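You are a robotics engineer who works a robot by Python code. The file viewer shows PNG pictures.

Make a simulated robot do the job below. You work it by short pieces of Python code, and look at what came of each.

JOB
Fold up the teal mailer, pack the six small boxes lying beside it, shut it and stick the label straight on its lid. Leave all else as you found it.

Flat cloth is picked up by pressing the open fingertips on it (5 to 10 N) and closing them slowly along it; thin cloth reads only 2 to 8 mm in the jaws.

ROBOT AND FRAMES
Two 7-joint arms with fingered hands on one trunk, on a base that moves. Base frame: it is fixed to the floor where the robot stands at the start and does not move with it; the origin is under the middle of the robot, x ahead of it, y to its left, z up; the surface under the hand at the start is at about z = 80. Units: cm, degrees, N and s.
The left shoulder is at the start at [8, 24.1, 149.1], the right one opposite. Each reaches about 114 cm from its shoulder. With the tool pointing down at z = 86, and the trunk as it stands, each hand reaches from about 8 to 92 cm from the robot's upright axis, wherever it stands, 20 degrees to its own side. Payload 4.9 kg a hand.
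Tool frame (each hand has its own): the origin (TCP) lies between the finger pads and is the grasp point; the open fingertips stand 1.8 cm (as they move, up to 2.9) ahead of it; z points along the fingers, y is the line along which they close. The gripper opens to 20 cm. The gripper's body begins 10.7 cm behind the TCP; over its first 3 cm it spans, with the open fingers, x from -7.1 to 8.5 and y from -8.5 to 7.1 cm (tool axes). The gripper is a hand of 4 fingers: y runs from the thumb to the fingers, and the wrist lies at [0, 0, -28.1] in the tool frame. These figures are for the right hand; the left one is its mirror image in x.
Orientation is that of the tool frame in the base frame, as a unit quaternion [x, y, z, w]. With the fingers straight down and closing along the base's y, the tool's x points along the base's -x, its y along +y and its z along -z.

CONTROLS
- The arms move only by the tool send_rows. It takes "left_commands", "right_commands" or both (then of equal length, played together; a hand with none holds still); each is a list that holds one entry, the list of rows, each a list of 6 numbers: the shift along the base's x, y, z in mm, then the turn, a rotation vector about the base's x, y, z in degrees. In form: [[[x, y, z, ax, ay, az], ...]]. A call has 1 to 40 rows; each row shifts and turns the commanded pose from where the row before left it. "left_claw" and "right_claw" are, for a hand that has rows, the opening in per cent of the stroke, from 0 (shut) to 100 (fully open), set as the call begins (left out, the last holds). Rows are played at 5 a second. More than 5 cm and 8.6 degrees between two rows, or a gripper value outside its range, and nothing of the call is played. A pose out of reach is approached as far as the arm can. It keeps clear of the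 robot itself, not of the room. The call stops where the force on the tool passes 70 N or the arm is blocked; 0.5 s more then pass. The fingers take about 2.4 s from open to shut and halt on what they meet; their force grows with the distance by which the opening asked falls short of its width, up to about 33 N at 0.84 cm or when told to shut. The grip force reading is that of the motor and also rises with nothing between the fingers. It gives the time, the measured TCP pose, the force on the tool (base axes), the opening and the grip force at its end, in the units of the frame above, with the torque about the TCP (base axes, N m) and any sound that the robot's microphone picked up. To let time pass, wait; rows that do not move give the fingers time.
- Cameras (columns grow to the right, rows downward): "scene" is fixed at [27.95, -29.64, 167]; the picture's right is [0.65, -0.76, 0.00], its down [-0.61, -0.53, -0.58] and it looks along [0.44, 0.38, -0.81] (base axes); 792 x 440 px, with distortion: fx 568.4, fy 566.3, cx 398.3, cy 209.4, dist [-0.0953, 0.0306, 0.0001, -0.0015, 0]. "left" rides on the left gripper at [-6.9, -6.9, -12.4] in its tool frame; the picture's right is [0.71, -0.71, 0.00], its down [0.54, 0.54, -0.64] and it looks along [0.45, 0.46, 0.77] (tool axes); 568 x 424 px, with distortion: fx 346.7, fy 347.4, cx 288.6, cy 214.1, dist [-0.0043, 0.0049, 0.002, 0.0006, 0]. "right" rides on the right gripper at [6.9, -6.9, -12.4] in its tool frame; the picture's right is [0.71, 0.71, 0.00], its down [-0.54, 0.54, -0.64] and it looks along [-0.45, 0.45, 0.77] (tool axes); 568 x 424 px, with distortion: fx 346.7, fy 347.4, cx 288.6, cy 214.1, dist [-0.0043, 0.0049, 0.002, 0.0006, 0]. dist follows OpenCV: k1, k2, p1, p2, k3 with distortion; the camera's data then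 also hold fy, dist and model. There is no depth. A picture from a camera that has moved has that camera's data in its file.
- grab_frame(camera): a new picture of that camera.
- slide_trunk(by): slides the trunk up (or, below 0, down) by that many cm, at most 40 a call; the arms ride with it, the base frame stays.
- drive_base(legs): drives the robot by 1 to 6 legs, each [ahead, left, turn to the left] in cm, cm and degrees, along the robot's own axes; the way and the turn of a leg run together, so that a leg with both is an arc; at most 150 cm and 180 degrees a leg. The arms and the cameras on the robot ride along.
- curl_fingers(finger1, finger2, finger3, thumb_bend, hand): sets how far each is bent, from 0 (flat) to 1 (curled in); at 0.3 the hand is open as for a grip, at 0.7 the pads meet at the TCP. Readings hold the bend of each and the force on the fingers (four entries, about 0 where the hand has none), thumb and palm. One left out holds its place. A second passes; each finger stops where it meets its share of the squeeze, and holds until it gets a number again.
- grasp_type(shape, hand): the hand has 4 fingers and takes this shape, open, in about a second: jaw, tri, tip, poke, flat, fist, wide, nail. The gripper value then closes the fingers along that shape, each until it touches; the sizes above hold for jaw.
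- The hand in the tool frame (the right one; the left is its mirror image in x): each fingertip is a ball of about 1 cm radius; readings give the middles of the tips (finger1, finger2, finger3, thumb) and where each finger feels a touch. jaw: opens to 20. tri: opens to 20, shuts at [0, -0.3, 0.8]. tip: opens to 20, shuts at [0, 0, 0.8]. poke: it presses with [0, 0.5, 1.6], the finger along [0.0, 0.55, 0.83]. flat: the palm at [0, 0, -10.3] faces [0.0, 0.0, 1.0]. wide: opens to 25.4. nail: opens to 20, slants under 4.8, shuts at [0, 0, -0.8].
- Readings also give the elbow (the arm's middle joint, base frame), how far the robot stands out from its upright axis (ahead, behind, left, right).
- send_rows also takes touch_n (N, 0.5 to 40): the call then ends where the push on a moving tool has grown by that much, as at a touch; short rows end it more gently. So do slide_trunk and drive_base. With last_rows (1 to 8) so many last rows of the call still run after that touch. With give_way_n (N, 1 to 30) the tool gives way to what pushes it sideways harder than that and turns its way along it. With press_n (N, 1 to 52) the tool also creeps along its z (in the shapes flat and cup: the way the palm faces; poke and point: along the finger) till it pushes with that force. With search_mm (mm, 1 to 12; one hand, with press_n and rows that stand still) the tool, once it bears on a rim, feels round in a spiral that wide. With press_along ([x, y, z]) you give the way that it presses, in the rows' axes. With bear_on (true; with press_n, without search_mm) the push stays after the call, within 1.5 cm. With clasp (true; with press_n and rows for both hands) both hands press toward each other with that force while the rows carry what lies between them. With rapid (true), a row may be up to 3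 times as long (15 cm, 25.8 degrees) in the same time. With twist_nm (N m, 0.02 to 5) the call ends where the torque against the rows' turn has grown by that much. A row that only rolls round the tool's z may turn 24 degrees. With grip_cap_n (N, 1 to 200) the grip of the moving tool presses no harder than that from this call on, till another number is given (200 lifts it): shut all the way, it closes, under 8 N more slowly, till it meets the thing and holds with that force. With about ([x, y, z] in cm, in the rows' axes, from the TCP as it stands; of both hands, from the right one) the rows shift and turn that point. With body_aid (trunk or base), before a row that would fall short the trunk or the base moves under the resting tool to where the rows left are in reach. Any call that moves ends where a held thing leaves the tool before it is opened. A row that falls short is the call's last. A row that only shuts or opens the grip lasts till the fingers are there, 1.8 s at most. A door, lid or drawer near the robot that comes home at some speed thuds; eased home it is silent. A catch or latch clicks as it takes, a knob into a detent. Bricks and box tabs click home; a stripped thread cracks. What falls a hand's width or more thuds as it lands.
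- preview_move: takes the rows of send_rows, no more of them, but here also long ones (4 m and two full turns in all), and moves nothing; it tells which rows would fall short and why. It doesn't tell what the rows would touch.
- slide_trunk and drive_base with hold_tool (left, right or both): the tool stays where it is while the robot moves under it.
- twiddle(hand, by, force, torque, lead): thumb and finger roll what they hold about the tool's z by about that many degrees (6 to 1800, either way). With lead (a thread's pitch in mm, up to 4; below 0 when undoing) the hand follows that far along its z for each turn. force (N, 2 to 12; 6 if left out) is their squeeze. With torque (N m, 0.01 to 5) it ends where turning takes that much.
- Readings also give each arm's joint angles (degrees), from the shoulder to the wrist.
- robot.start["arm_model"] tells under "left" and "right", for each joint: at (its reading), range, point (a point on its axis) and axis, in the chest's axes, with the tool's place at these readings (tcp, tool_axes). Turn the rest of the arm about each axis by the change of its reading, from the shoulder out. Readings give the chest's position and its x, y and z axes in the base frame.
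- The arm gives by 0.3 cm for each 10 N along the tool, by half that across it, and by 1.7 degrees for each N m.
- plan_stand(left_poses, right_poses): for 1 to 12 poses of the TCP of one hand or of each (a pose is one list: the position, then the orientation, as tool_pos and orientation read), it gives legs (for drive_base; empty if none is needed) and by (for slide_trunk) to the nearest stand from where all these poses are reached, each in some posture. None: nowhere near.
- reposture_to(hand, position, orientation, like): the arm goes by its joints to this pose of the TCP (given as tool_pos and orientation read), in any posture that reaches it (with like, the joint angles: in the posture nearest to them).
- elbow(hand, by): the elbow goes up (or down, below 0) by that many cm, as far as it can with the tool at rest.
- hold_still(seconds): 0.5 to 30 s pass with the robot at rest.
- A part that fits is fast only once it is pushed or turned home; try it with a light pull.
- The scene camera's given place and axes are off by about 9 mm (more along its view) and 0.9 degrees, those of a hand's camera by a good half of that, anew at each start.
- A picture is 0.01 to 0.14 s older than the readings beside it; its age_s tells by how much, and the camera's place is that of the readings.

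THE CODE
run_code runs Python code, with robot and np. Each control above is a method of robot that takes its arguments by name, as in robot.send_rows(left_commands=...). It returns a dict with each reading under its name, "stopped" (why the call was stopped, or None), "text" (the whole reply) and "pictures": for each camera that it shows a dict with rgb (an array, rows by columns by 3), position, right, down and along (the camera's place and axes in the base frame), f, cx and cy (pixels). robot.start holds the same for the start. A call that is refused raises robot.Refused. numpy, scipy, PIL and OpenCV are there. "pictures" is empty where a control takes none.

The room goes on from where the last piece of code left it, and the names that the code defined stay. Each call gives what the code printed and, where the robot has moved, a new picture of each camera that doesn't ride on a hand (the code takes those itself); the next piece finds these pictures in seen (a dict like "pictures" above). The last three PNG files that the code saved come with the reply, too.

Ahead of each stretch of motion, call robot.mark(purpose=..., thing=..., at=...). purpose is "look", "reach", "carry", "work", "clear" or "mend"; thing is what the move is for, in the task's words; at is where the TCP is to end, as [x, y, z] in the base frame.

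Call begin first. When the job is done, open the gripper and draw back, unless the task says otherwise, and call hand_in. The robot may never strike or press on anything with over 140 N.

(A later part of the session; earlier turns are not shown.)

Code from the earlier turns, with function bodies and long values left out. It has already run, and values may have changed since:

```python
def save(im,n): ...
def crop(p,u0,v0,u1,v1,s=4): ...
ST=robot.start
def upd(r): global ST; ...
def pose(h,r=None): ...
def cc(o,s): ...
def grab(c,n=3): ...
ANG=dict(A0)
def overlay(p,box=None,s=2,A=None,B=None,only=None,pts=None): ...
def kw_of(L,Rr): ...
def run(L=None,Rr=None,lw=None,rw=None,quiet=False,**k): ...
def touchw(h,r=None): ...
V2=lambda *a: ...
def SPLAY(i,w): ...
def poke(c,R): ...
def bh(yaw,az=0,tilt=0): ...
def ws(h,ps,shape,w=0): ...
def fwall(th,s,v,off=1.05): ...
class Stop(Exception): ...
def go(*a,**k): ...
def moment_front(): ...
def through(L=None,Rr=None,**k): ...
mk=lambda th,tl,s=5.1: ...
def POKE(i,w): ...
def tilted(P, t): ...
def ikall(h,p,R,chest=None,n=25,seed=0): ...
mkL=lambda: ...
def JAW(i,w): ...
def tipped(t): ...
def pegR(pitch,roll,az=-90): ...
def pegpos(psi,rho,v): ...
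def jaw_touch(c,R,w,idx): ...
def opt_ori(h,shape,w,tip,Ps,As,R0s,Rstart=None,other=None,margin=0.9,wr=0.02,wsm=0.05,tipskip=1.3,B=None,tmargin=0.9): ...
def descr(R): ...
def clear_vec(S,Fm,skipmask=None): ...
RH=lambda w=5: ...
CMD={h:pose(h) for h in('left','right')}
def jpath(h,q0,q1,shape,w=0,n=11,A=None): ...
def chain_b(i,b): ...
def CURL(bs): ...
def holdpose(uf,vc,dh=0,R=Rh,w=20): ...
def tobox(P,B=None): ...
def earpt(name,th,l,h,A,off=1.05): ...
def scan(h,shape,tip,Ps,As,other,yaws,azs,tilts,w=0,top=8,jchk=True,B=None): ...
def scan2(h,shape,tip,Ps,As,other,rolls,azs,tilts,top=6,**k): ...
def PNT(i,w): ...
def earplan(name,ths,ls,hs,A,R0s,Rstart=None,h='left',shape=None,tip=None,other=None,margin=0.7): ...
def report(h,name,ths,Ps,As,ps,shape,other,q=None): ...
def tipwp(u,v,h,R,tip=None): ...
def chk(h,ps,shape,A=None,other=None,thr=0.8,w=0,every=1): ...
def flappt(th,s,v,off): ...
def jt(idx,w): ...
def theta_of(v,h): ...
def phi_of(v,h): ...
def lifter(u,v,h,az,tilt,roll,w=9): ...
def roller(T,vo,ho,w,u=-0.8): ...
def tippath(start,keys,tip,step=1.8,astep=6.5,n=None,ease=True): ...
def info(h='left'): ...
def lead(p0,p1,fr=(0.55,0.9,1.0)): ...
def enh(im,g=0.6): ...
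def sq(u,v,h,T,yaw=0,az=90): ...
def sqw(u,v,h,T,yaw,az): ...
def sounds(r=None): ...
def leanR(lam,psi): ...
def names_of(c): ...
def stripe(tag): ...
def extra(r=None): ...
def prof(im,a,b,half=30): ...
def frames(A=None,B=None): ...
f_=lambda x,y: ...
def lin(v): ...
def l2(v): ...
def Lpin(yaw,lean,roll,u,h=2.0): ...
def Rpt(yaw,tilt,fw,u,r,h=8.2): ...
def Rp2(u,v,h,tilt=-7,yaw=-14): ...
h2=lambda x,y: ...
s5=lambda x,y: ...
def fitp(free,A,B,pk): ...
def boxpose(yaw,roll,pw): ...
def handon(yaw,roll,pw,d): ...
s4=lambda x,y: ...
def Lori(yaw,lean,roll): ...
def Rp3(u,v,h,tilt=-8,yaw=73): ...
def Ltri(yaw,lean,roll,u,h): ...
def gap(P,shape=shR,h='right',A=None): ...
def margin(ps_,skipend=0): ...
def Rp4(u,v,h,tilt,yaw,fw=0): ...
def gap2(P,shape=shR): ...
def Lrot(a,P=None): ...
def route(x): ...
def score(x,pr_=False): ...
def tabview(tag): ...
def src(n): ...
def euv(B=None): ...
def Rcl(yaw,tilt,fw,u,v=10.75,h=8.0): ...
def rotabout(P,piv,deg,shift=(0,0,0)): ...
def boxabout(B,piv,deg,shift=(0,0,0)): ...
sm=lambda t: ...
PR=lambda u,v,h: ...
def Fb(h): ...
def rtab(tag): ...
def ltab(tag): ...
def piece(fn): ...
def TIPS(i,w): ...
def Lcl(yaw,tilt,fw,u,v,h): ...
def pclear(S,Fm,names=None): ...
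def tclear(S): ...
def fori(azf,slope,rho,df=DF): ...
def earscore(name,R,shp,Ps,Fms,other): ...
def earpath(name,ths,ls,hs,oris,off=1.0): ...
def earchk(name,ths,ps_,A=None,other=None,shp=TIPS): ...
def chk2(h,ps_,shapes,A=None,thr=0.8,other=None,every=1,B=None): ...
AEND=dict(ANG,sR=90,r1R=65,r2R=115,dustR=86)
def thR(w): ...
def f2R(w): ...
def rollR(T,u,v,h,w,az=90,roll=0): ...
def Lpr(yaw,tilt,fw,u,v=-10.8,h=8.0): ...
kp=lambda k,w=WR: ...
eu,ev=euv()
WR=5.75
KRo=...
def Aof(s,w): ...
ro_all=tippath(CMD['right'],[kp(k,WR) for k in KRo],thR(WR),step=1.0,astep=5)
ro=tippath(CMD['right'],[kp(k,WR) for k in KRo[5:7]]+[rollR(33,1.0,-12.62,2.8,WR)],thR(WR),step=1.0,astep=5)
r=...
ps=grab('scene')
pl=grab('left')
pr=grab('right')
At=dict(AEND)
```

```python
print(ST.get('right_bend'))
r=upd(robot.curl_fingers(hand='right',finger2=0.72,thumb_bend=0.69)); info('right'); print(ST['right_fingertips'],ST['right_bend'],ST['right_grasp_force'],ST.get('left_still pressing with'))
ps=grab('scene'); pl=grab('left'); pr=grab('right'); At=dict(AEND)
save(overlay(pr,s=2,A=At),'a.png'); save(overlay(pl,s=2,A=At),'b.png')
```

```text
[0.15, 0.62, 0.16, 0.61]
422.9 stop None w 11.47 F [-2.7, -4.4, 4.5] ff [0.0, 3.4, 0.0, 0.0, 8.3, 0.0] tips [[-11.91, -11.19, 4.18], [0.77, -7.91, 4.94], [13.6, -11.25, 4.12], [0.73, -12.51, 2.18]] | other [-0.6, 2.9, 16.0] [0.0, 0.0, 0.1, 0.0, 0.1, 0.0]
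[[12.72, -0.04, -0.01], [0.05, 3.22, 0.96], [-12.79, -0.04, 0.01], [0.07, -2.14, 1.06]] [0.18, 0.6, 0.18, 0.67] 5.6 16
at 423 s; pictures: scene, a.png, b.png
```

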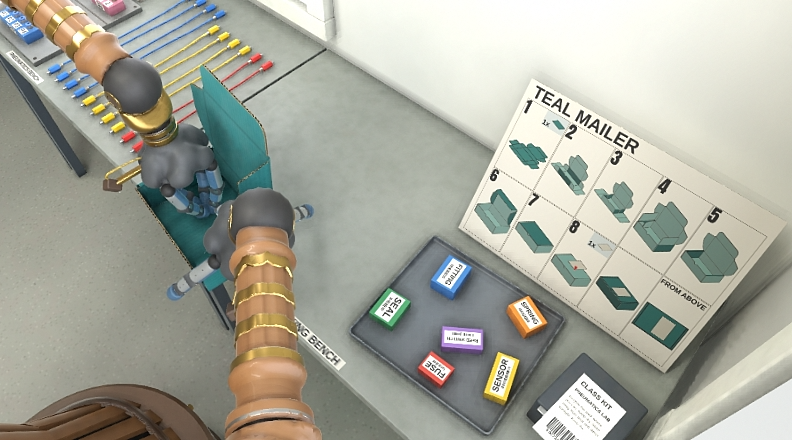

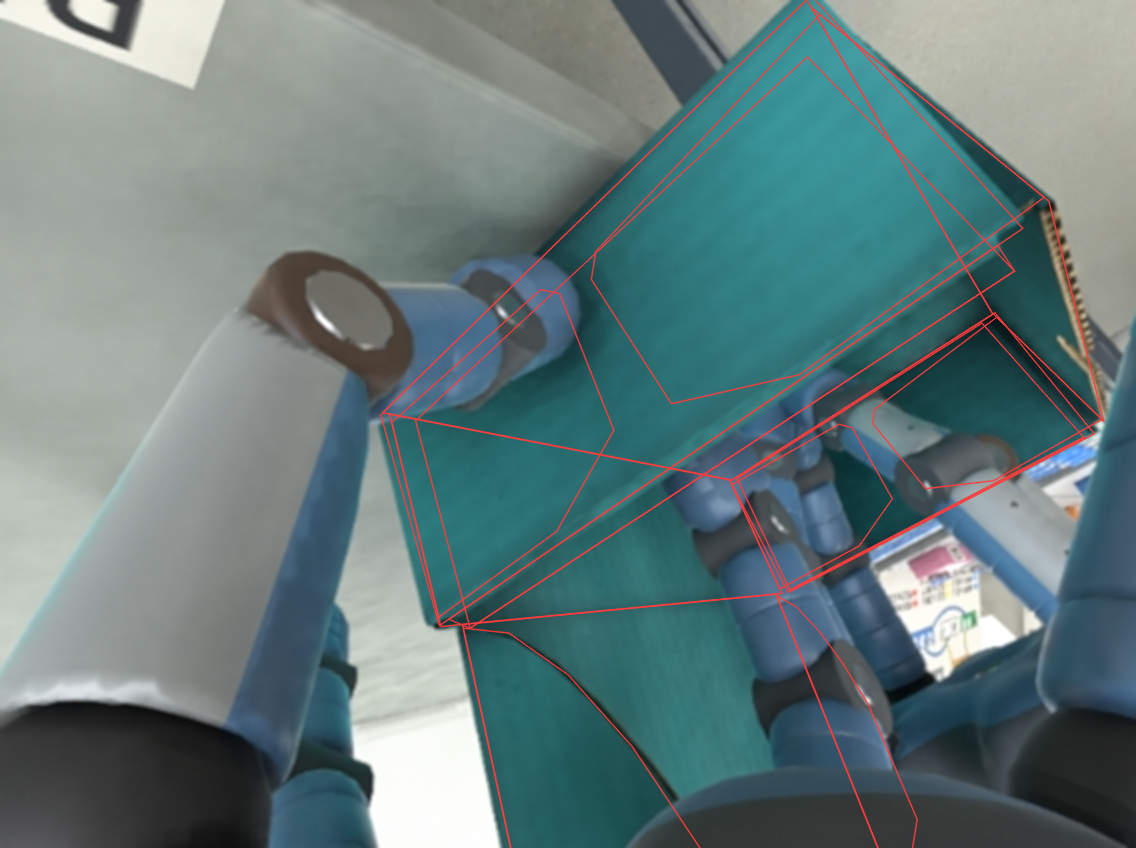

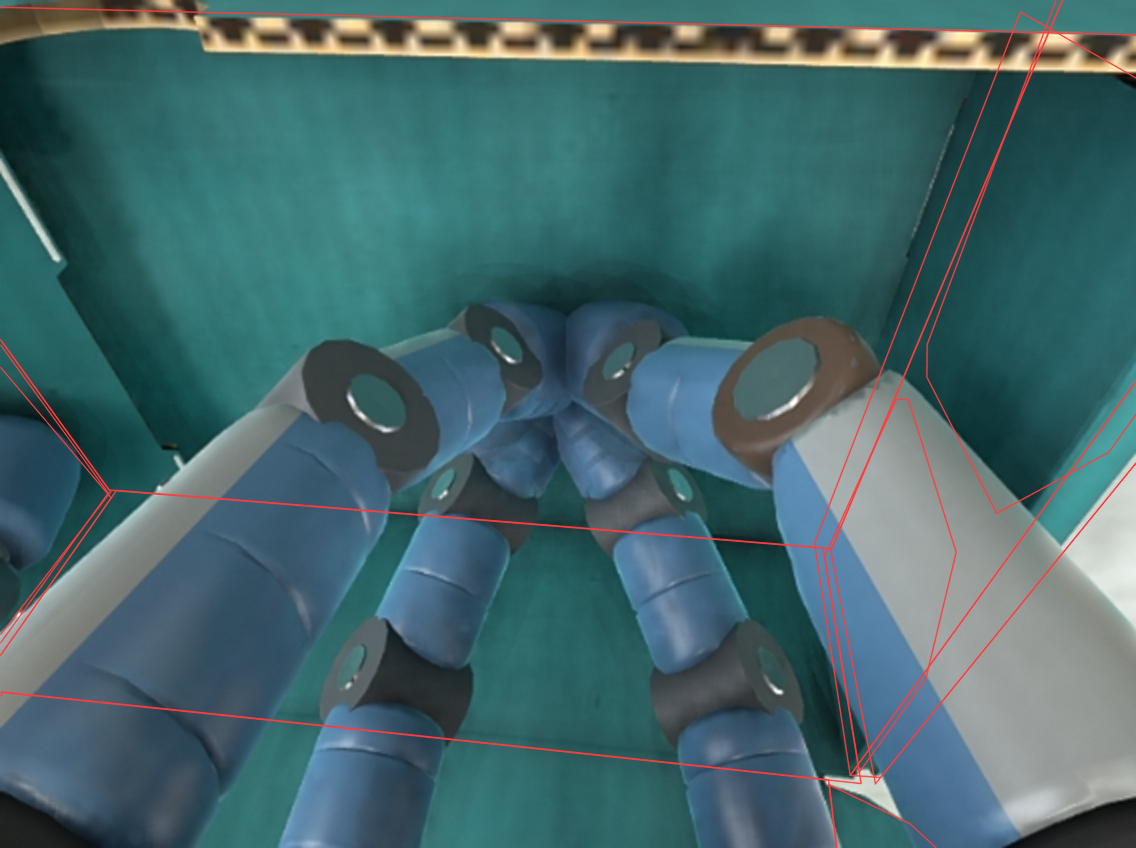

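```python
PF_=rollR(27,1.0,-12.5,1.55,1.1)
r=run(Rr=lead(CMD['right'],PF_,fr=(0.15,0.35,0.6,0.85,1,1)),grip_cap_n=26,quiet=True); info('right'); print(ST['right_fingertips'],ST['right_bend'],ST['right_grasp_force'],ST.get('left_still pressing with'))
ps=grab('scene'); pl=grab('left'); pr=grab('right'); At=dict(AEND)
save(overlay(pr,s=2,A=At),'a.png'); save(overlay(pl,s=2,A=At),'b.png')
```

```text
424.4 stop None w 11.24 F [-2.8, -7.9, 4.4] ff [0.0, 4.2, 0.1, 0.0, 10.1, 0.0] tips [[-11.7, -12.05, 2.86], [1.08, -8.65, 3.51], [13.81, -12.17, 2.96], [1.08, -12.17, 2.28]] | other [0.2, 0.8, 16.9] [0.0, 0.0, 0.0, 0.0, 0.0, 0.1]
[[12.72, -0.04, -0.01], [-0.04, 3.32, 1.01], [-12.79, -0.04, 0.01], [-0.06, -0.38, 0.54]] [0.18, 0.6, 0.18, 0.72] 7.4 16
at 424 s; pictures: scene, a.png, b.png
```

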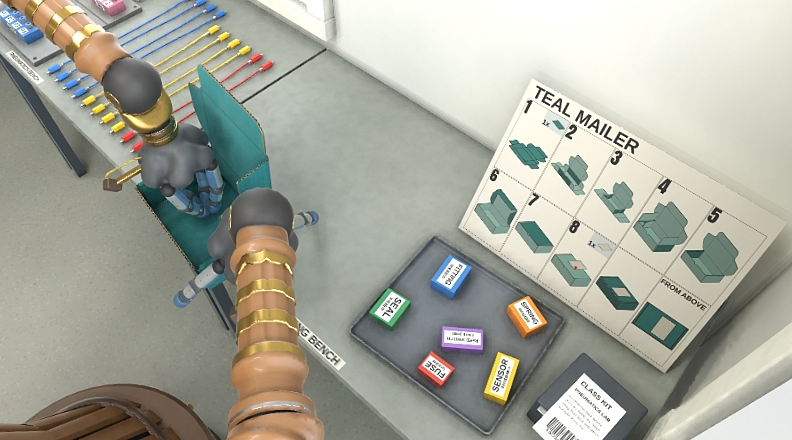

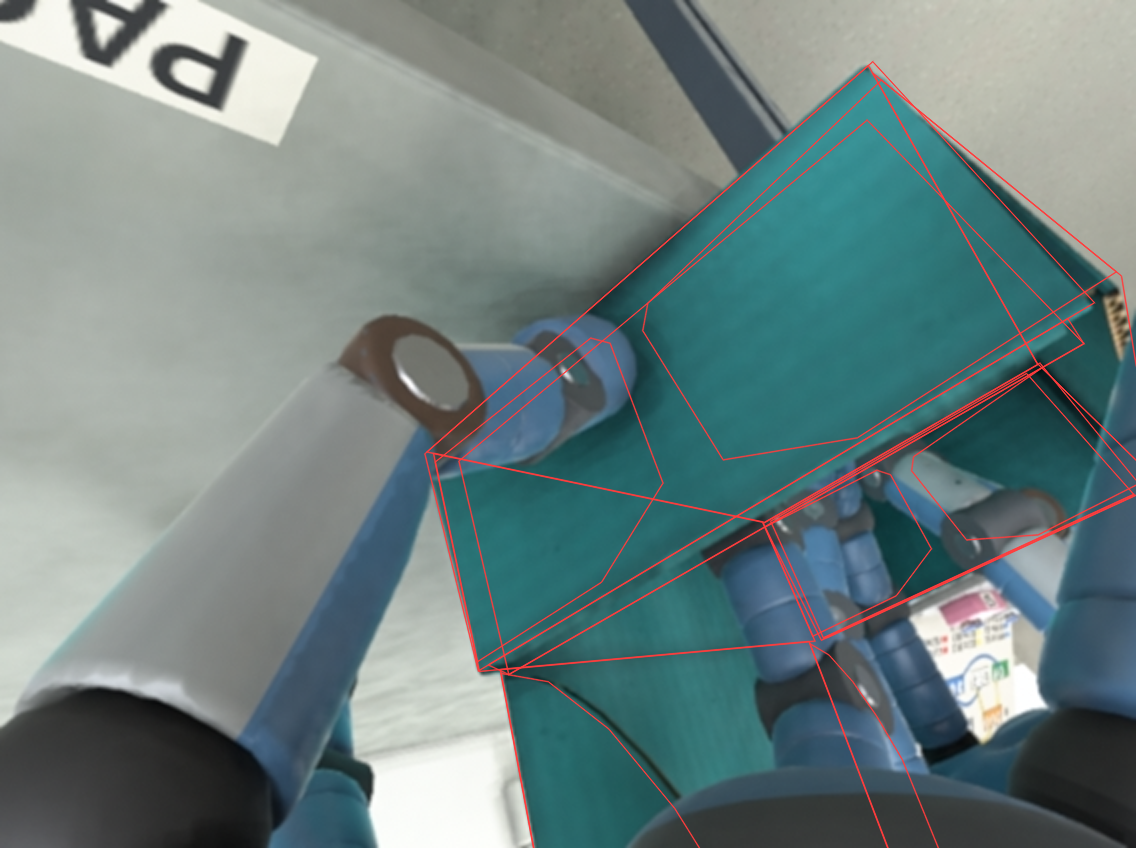

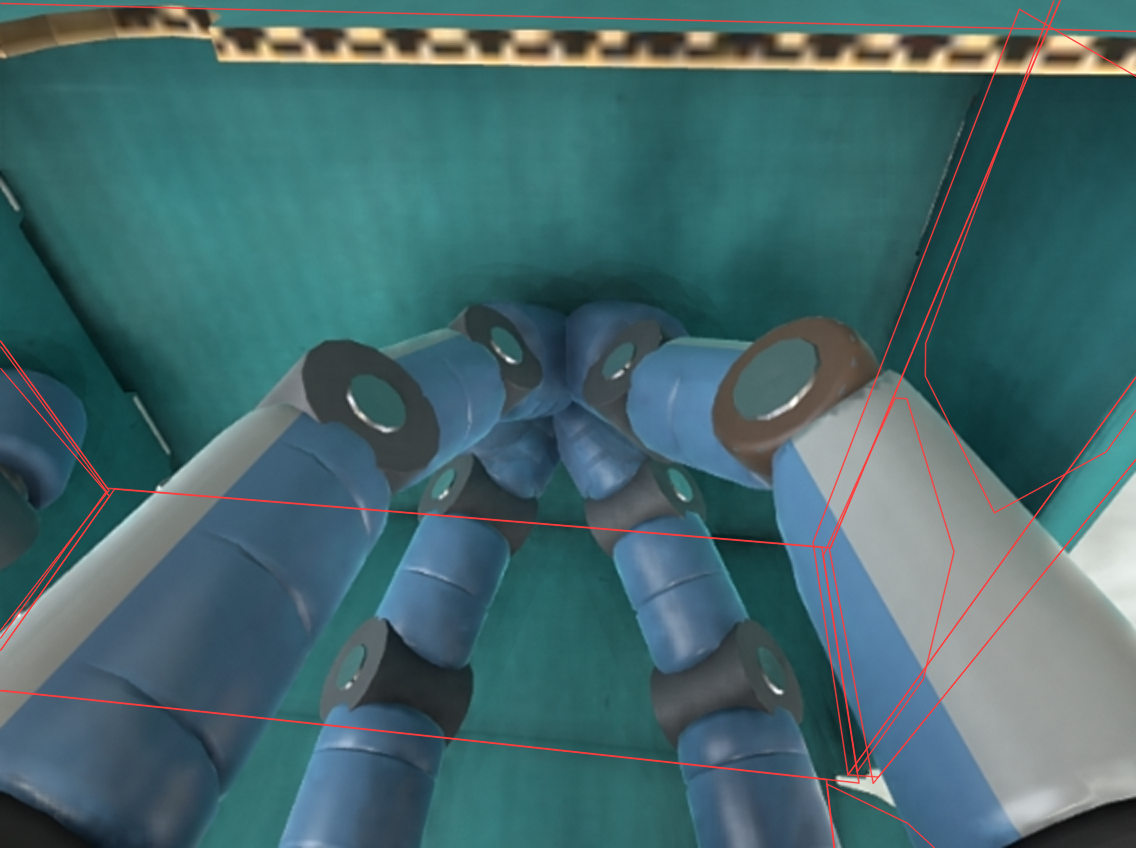

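```python
r=upd(robot.curl_fingers(hand='right',finger2=0.69)); info('right'); print(ST['right_fingertips'],ST['right_bend'],ST['right_grasp_force'],ST.get('left_still pressing with'),Fb('right'))
ps=grab('scene'); pl=grab('left'); pr=grab('right'); At=dict(AEND)
save(overlay(pr,s=2,A=At),'a.png'); save(overlay(pl,s=2,A=At),'b.png'); save(enh(crop(grab('left',5),0,110,130,290,6),.7),'c.png')
```

```text
425.7 stop None w 11.29 F [-0.3, 1.7, 2.4] ff [0.0, 3.0, 0.0, 0.1, 0.3, 0.0] tips [[-11.58, -11.83, 2.7], [1.18, -8.66, 2.92], [13.93, -11.91, 2.8], [1.11, -12.6, 1.4]] | other [1.4, 0.5, 13.7] [0.0, 0.0, 0.0, 0.0, 0.0, 0.0]
[[12.72, -0.04, -0.01], [-0.03, 2.9, 1.3], [-12.79, -0.04, 0.01], [0.03, -1.3, 0.88]] [0.18, 0.61, 0.18, 0.69] 1.3 16 [-0.6  1.6  2.4]
at 426 s; pictures: scene, a.png, b.png, c.png
```

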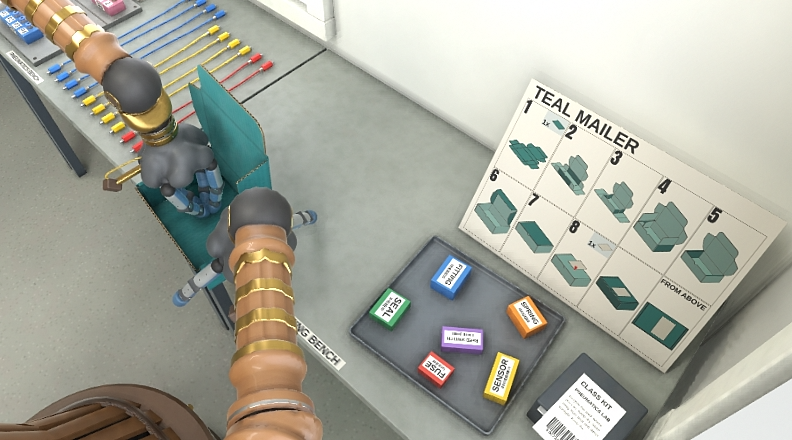

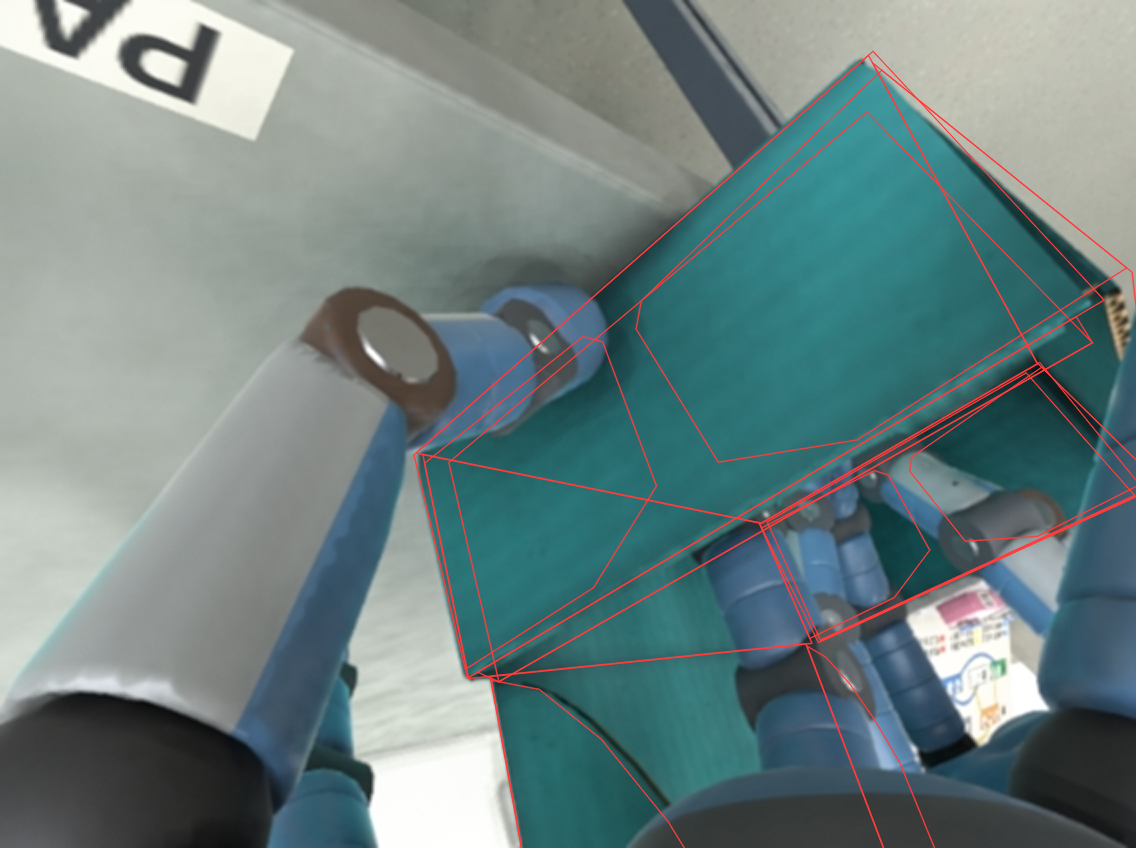

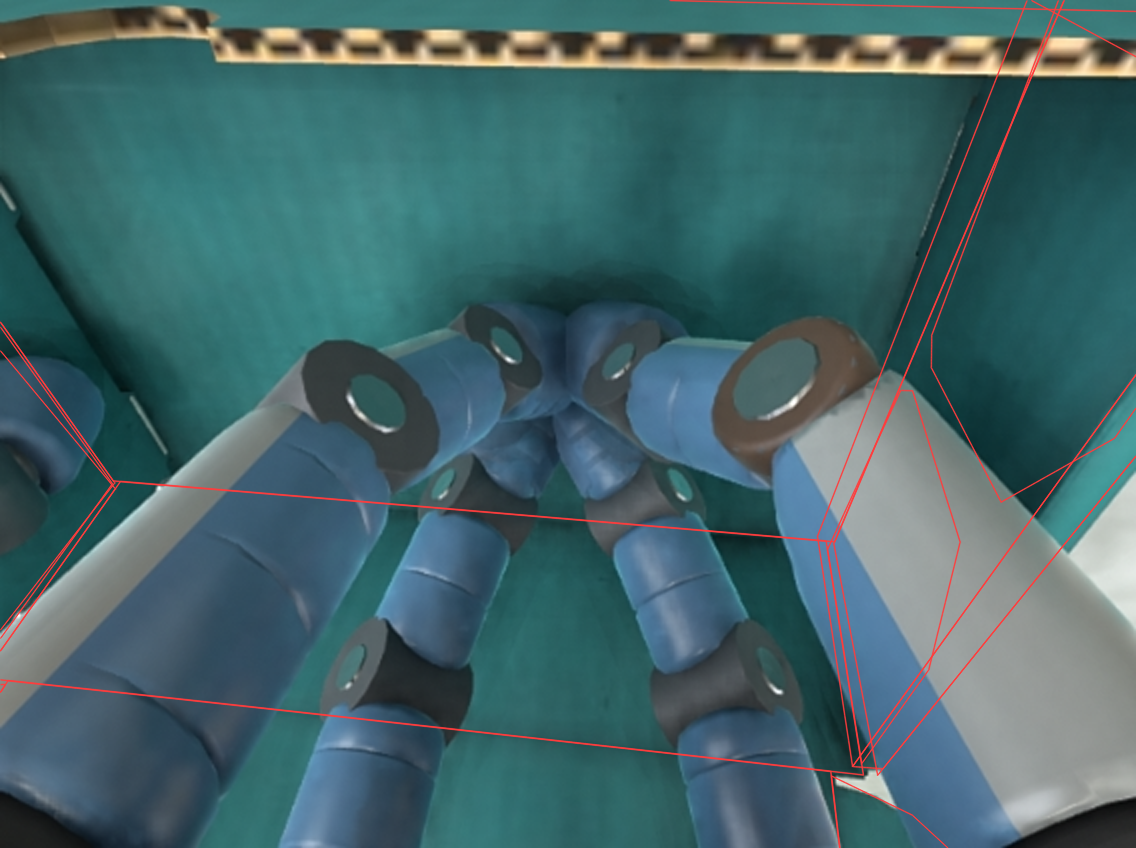

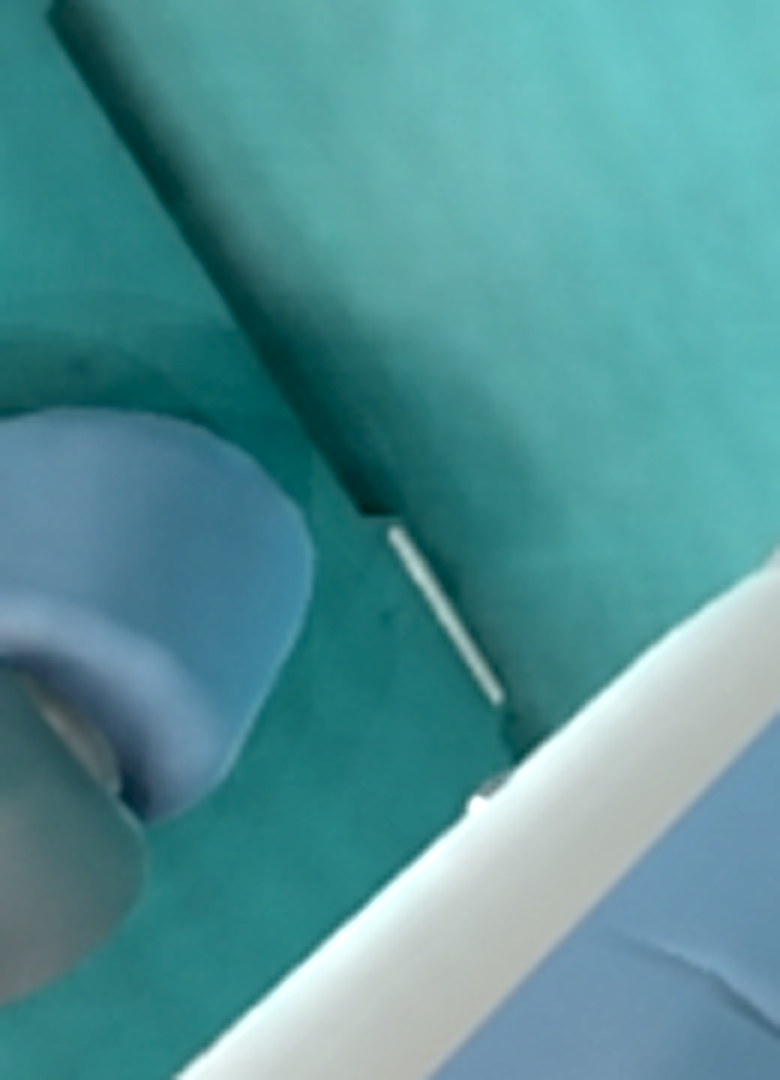

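```python
r=upd(robot.curl_fingers(hand='right',finger2=0.74,thumb_bend=0.71)); info('right'); print(ST['right_fingertips'],ST['right_bend'],ST['right_grasp_force'],ST.get('left_still pressing with'),Fb('right'))
pl=grab('left',3); pr=grab('right'); At=dict(AEND)
save(overlay(pr,s=2,A=At),'a.png'); save(enh(crop(pl,0,110,130,290,6),.7),'c.png')
```

```text
426.8 stop None w 11.25 F [-1.4, -2.4, 1.1] ff [0.0, 8.5, 0.0, 0.1, 9.2, 0.0] tips [[-11.63, -11.97, 2.76], [1.17, -8.66, 2.93], [13.88, -12.05, 2.86], [1.06, -12.29, 1.91]] | other [0.2, 1.3, 15.1] [0.0, 0.0, 0.0, 0.0, 0.0, 0.0]
[[12.72, -0.04, -0.01], [-0.07, 3.0, 1.4], [-12.79, -0.04, 0.01], [0.03, -0.7, 0.68]] [0.18, 0.6, 0.18, 0.7] 9.0 16 [-1.  -2.6  1.1]
at 427 s; pictures: scene, a.png, c.png
```

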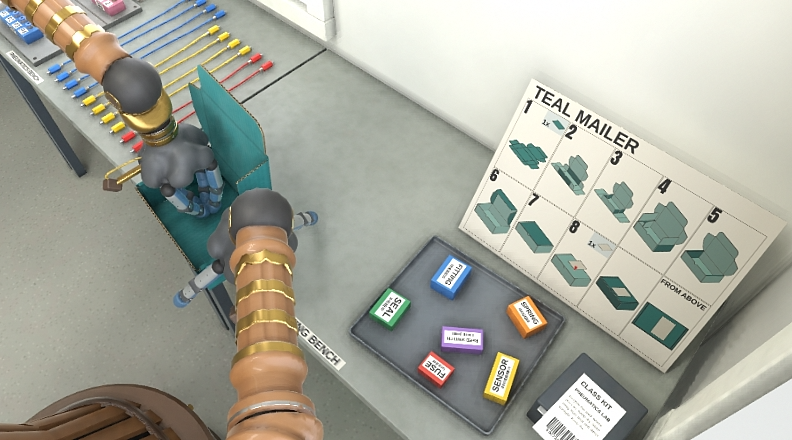

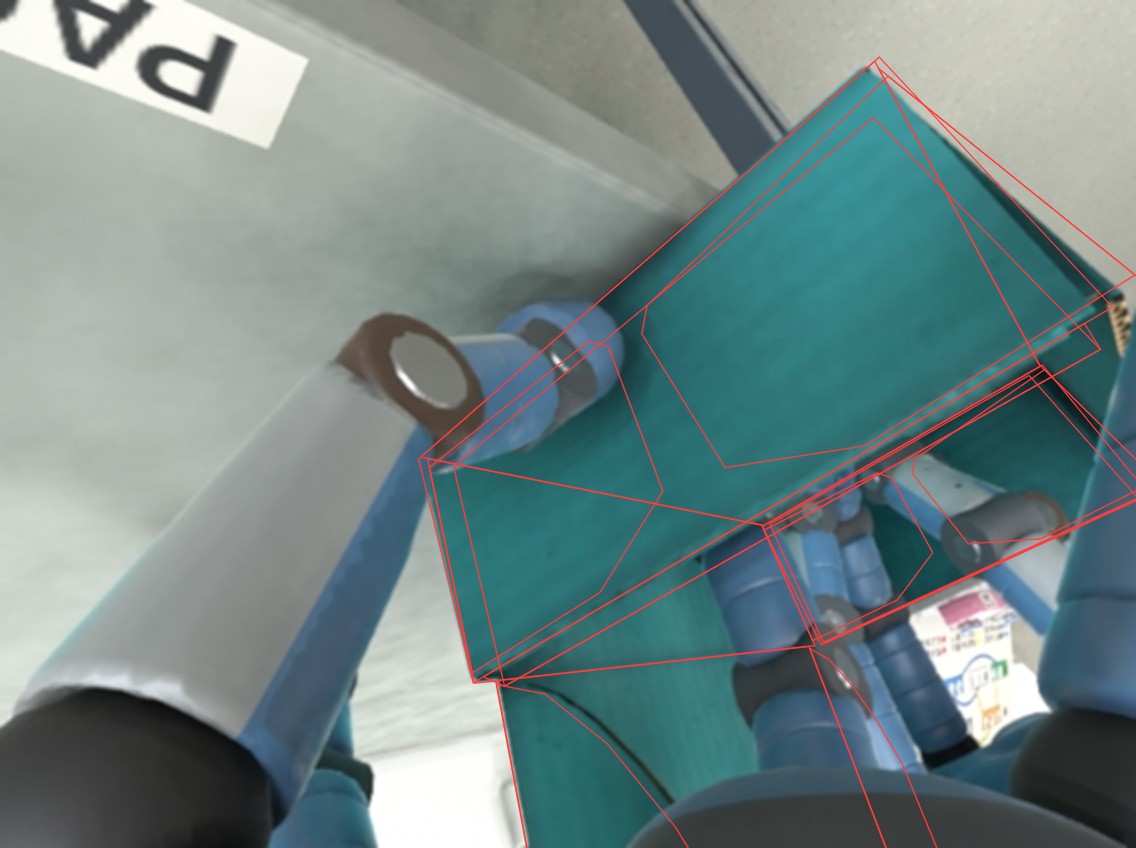

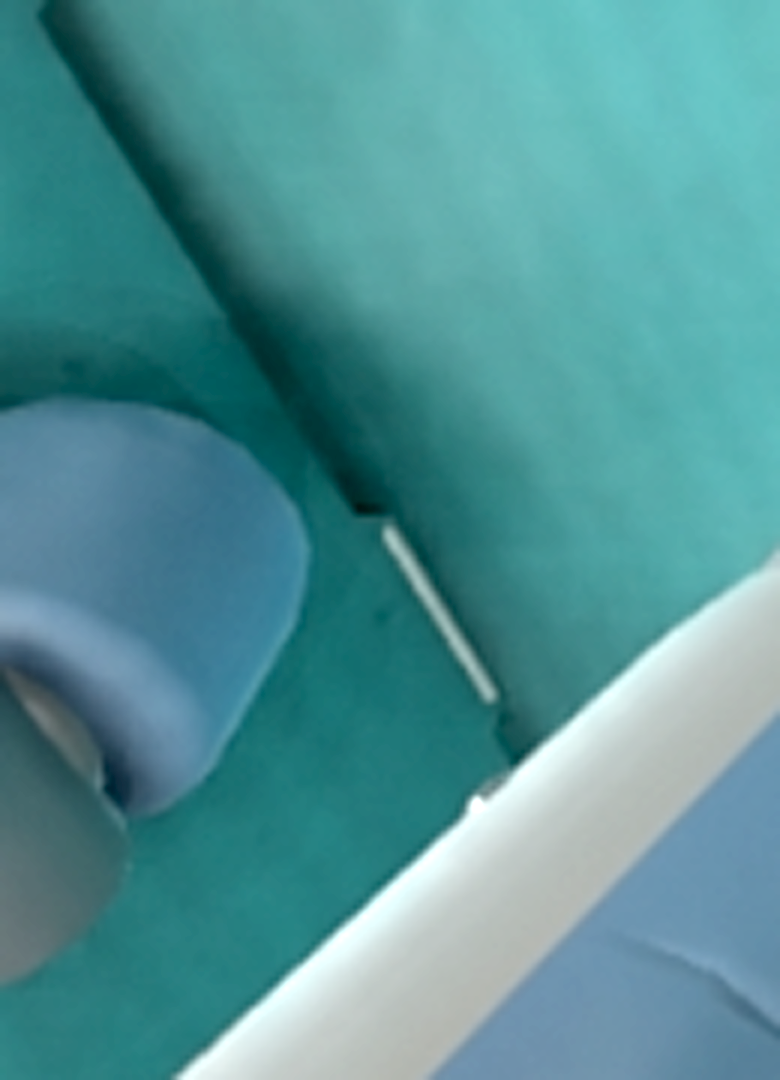

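```python
print(ST.get('right_touch'), [None if t is None else tobox(np.array(t)).round(2) for t in touchw('right')])
ps=grab('scene'); pl=grab('left',5); pr=grab('right',5)
save(enh(crop(pr,420,10,568,200,6),.7),'a.png'); save(enh(crop(pr,200,250,400,400,6),.7),'b.png'); save(enh(crop(pl,0,60,120,260,6),.6),'c.png')
```

```text
[None, [-0.03, 2.38, 1.28], None, [0.02, -0.05, 0.97]] [None, array([ 1.12, -9.27,  2.76]), None, array([  1.07, -11.58,   1.94])]
at 427 s; pictures: a.png, b.png, c.png
```

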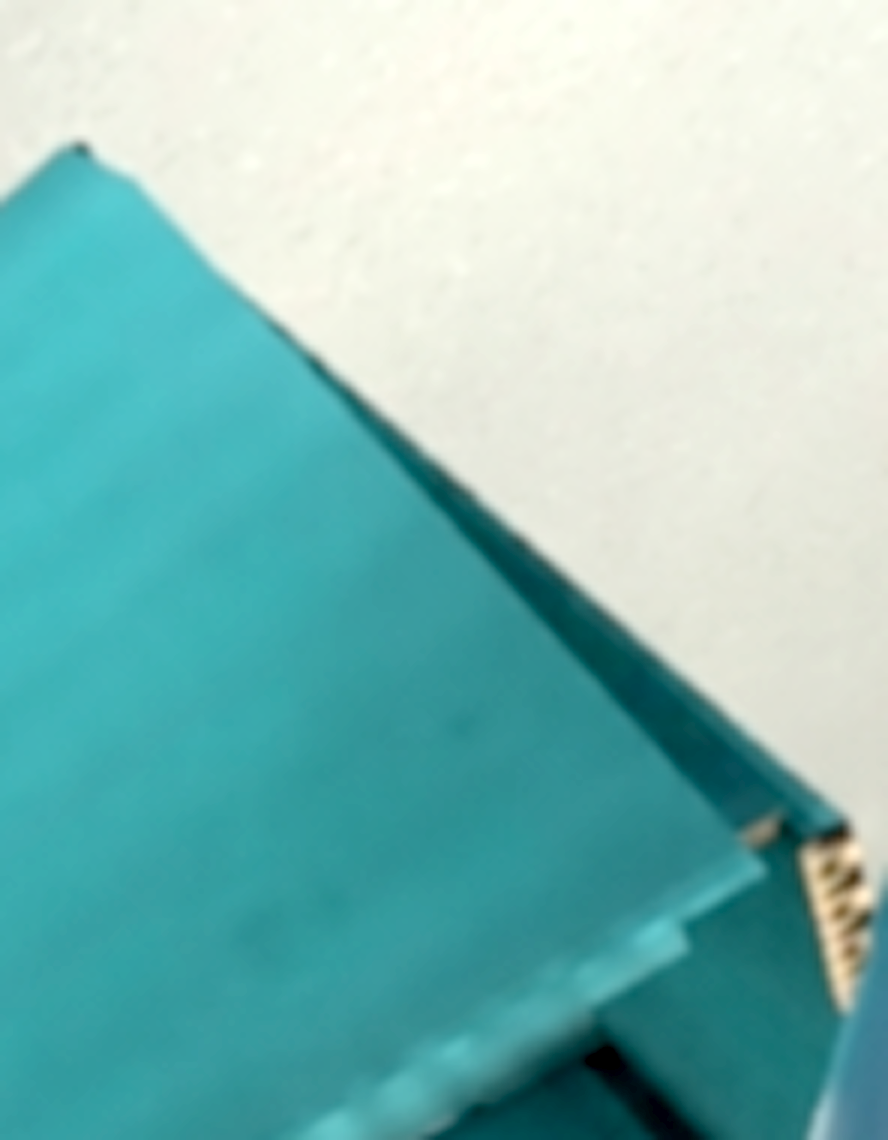

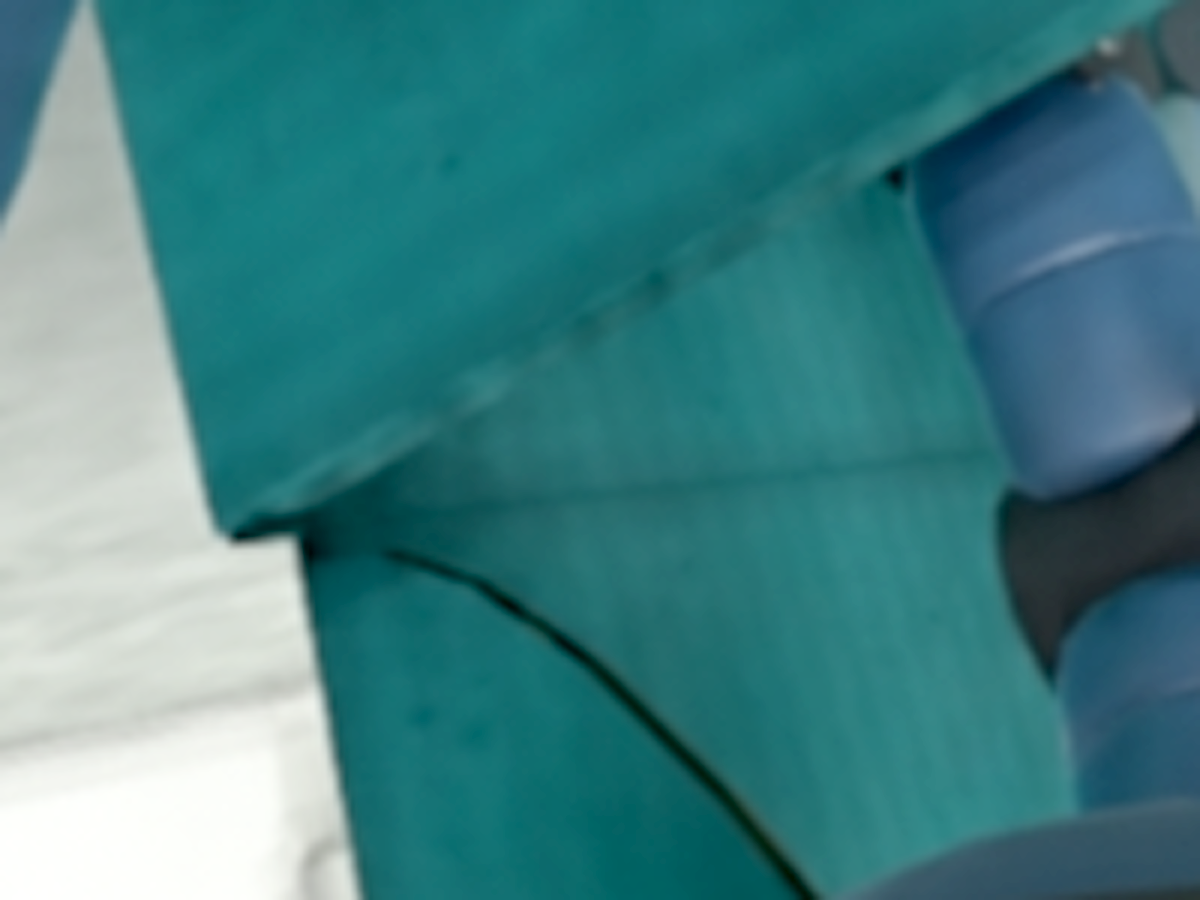

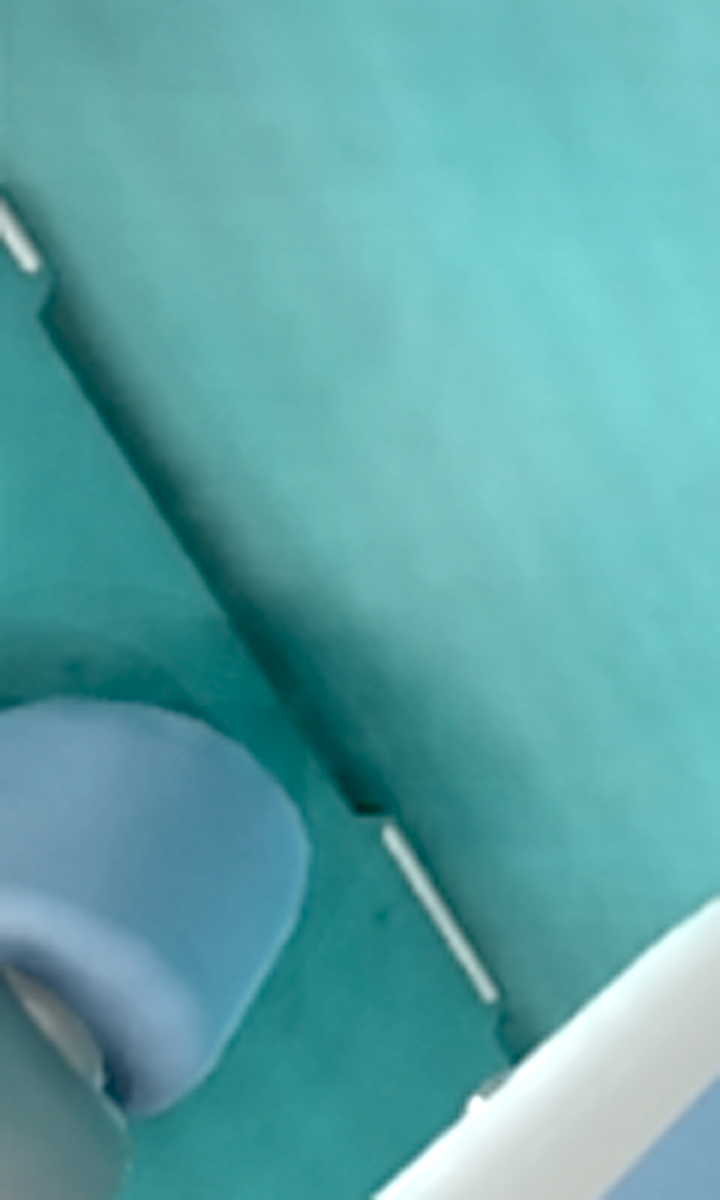

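```python
p,R=CMD['right']; rows=[(p+0.5*ev*f,R) for f in (.3,.6,.85,1,1,1,1)]
r=run(Rr=rows,rw=0,grip_cap_n=28,quiet=True); info('right'); print(ST['right_fingertips'],ST['right_bend'],ST['right_grasp_force'],ST['right_shape'],ST.get('left_still pressing with'),Fb('right'))
pl=grab('left',3); pr=grab('right'); At=dict(AEND)
save(overlay(pr,s=2,A=At),'a.png'); save(enh(crop(pl,0,110,130,290,6),.7),'c.png')
```

```text
428.3 stop None w 0.66 F [-0.7, -8.5, 0.2] ff [0.0, 21.5, 0.1, 0.1, 30.5, 0.0] tips [[-10.65, -11.45, 1.95], [1.11, -9.77, 2.68], [12.86, -11.47, 2.15], [1.06, -12.05, 1.7]] | other [0.1, 5.1, 17.7] [0.1, 0.0, 0.0, 0.1, 0.1, 0.0]
[[11.74, -0.04, 0.67], [-0.02, 1.78, 0.8], [-11.77, 0.0, 0.58], [0.03, -0.7, 0.68]] [0.25, 0.67, 0.25, 0.72] 27.9 tip 16 [ 0.6 -8.5  0.2]
at 428 s; pictures: scene, a.png, c.png
```

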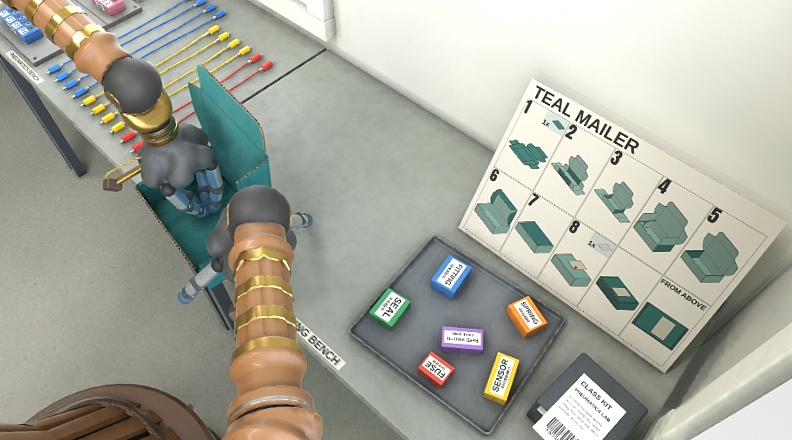

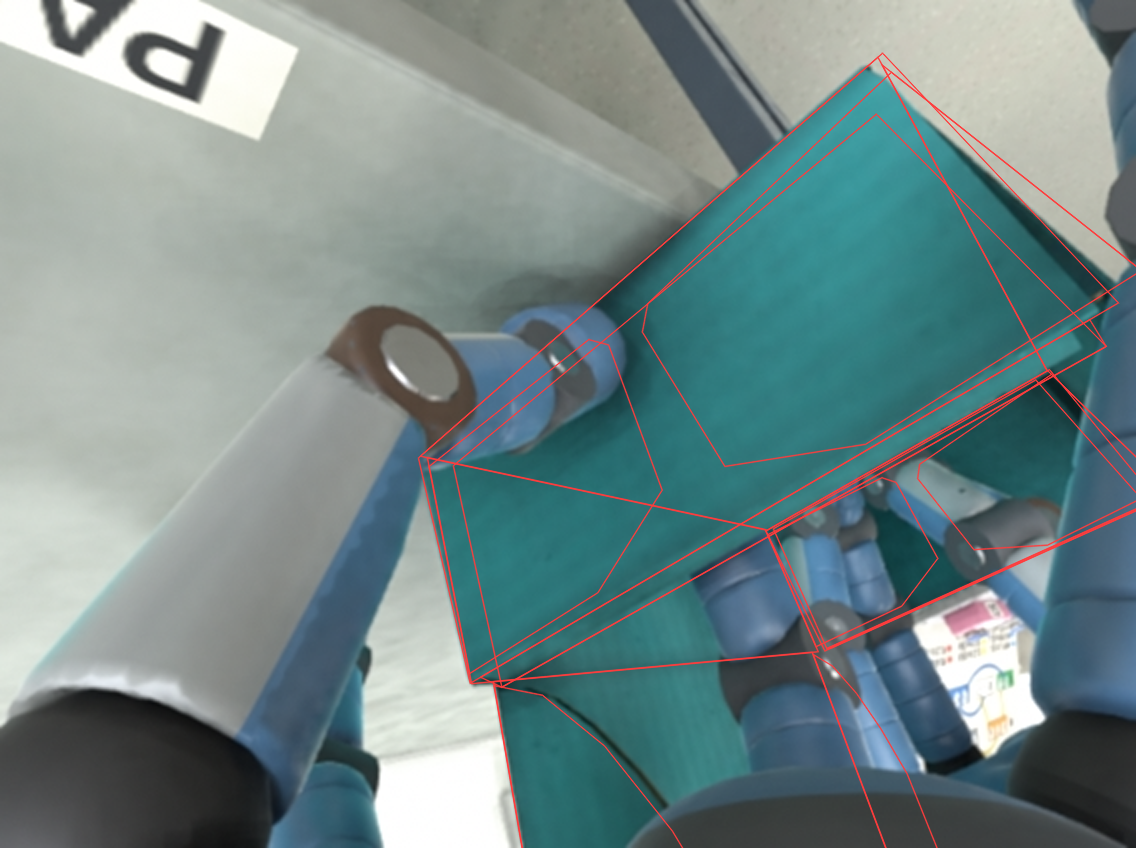

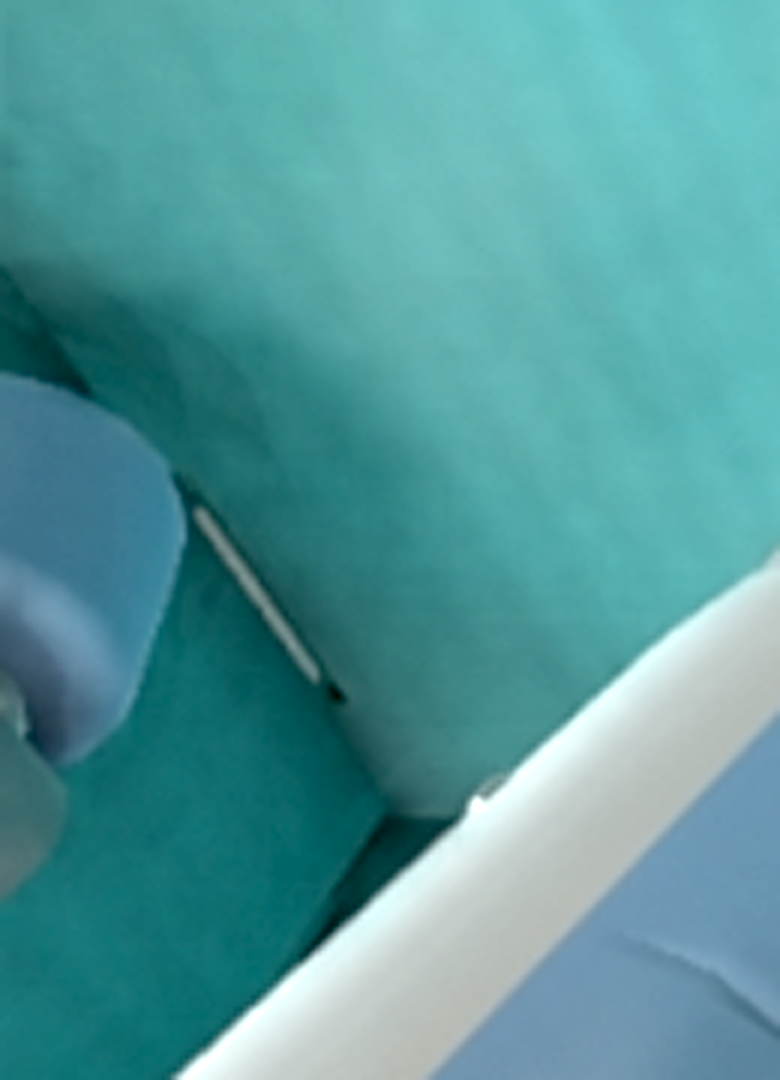

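```python
p,R=CMD['right']; rows=[(p-0.3*ev*f,R) for f in (.5,1,1,1,1,1,1)]
r=run(Rr=rows,press_n=32,press_along=[0,0,-1],quiet=True); info('right'); print(ST['right_fingertips'],ST['right_grasp_force'],ST.get('left_still pressing with'),Fb('right')); extra()
pl=grab('left',3); pr=grab('right'); At=dict(AEND)
save(overlay(pr,s=2,A=At),'a.png'); save(enh(crop(pl,0,110,130,290,6),.7),'c.png')
```

```text
430.1 stop None w 0.78 F [-4.6, -15.4, 28.2] ff [0.1, 29.9, 0.1, 0.0, 45.4, 0.0] tips [[-10.48, -11.85, 1.0], [1.02, -9.91, 1.76], [12.61, -11.93, 1.27], [1.03, -12.04, 1.55]] | other [2.7, 4.4, 14.7] [0.0, 0.0, 0.0, 0.1, 0.0, 0.0]
   SOUND heard click, click
[[11.52, -0.02, 0.64], [0.02, 2.05, 0.95], [-11.57, 0.04, 0.57], [0.01, 0.06, 0.17]] 27.5 16 [ -2.2 -15.9  28.2]
   extra: [('left_still pressing with', 16), ('heard', 'click, click')]
at 430 s; pictures: scene, a.png, c.png
```

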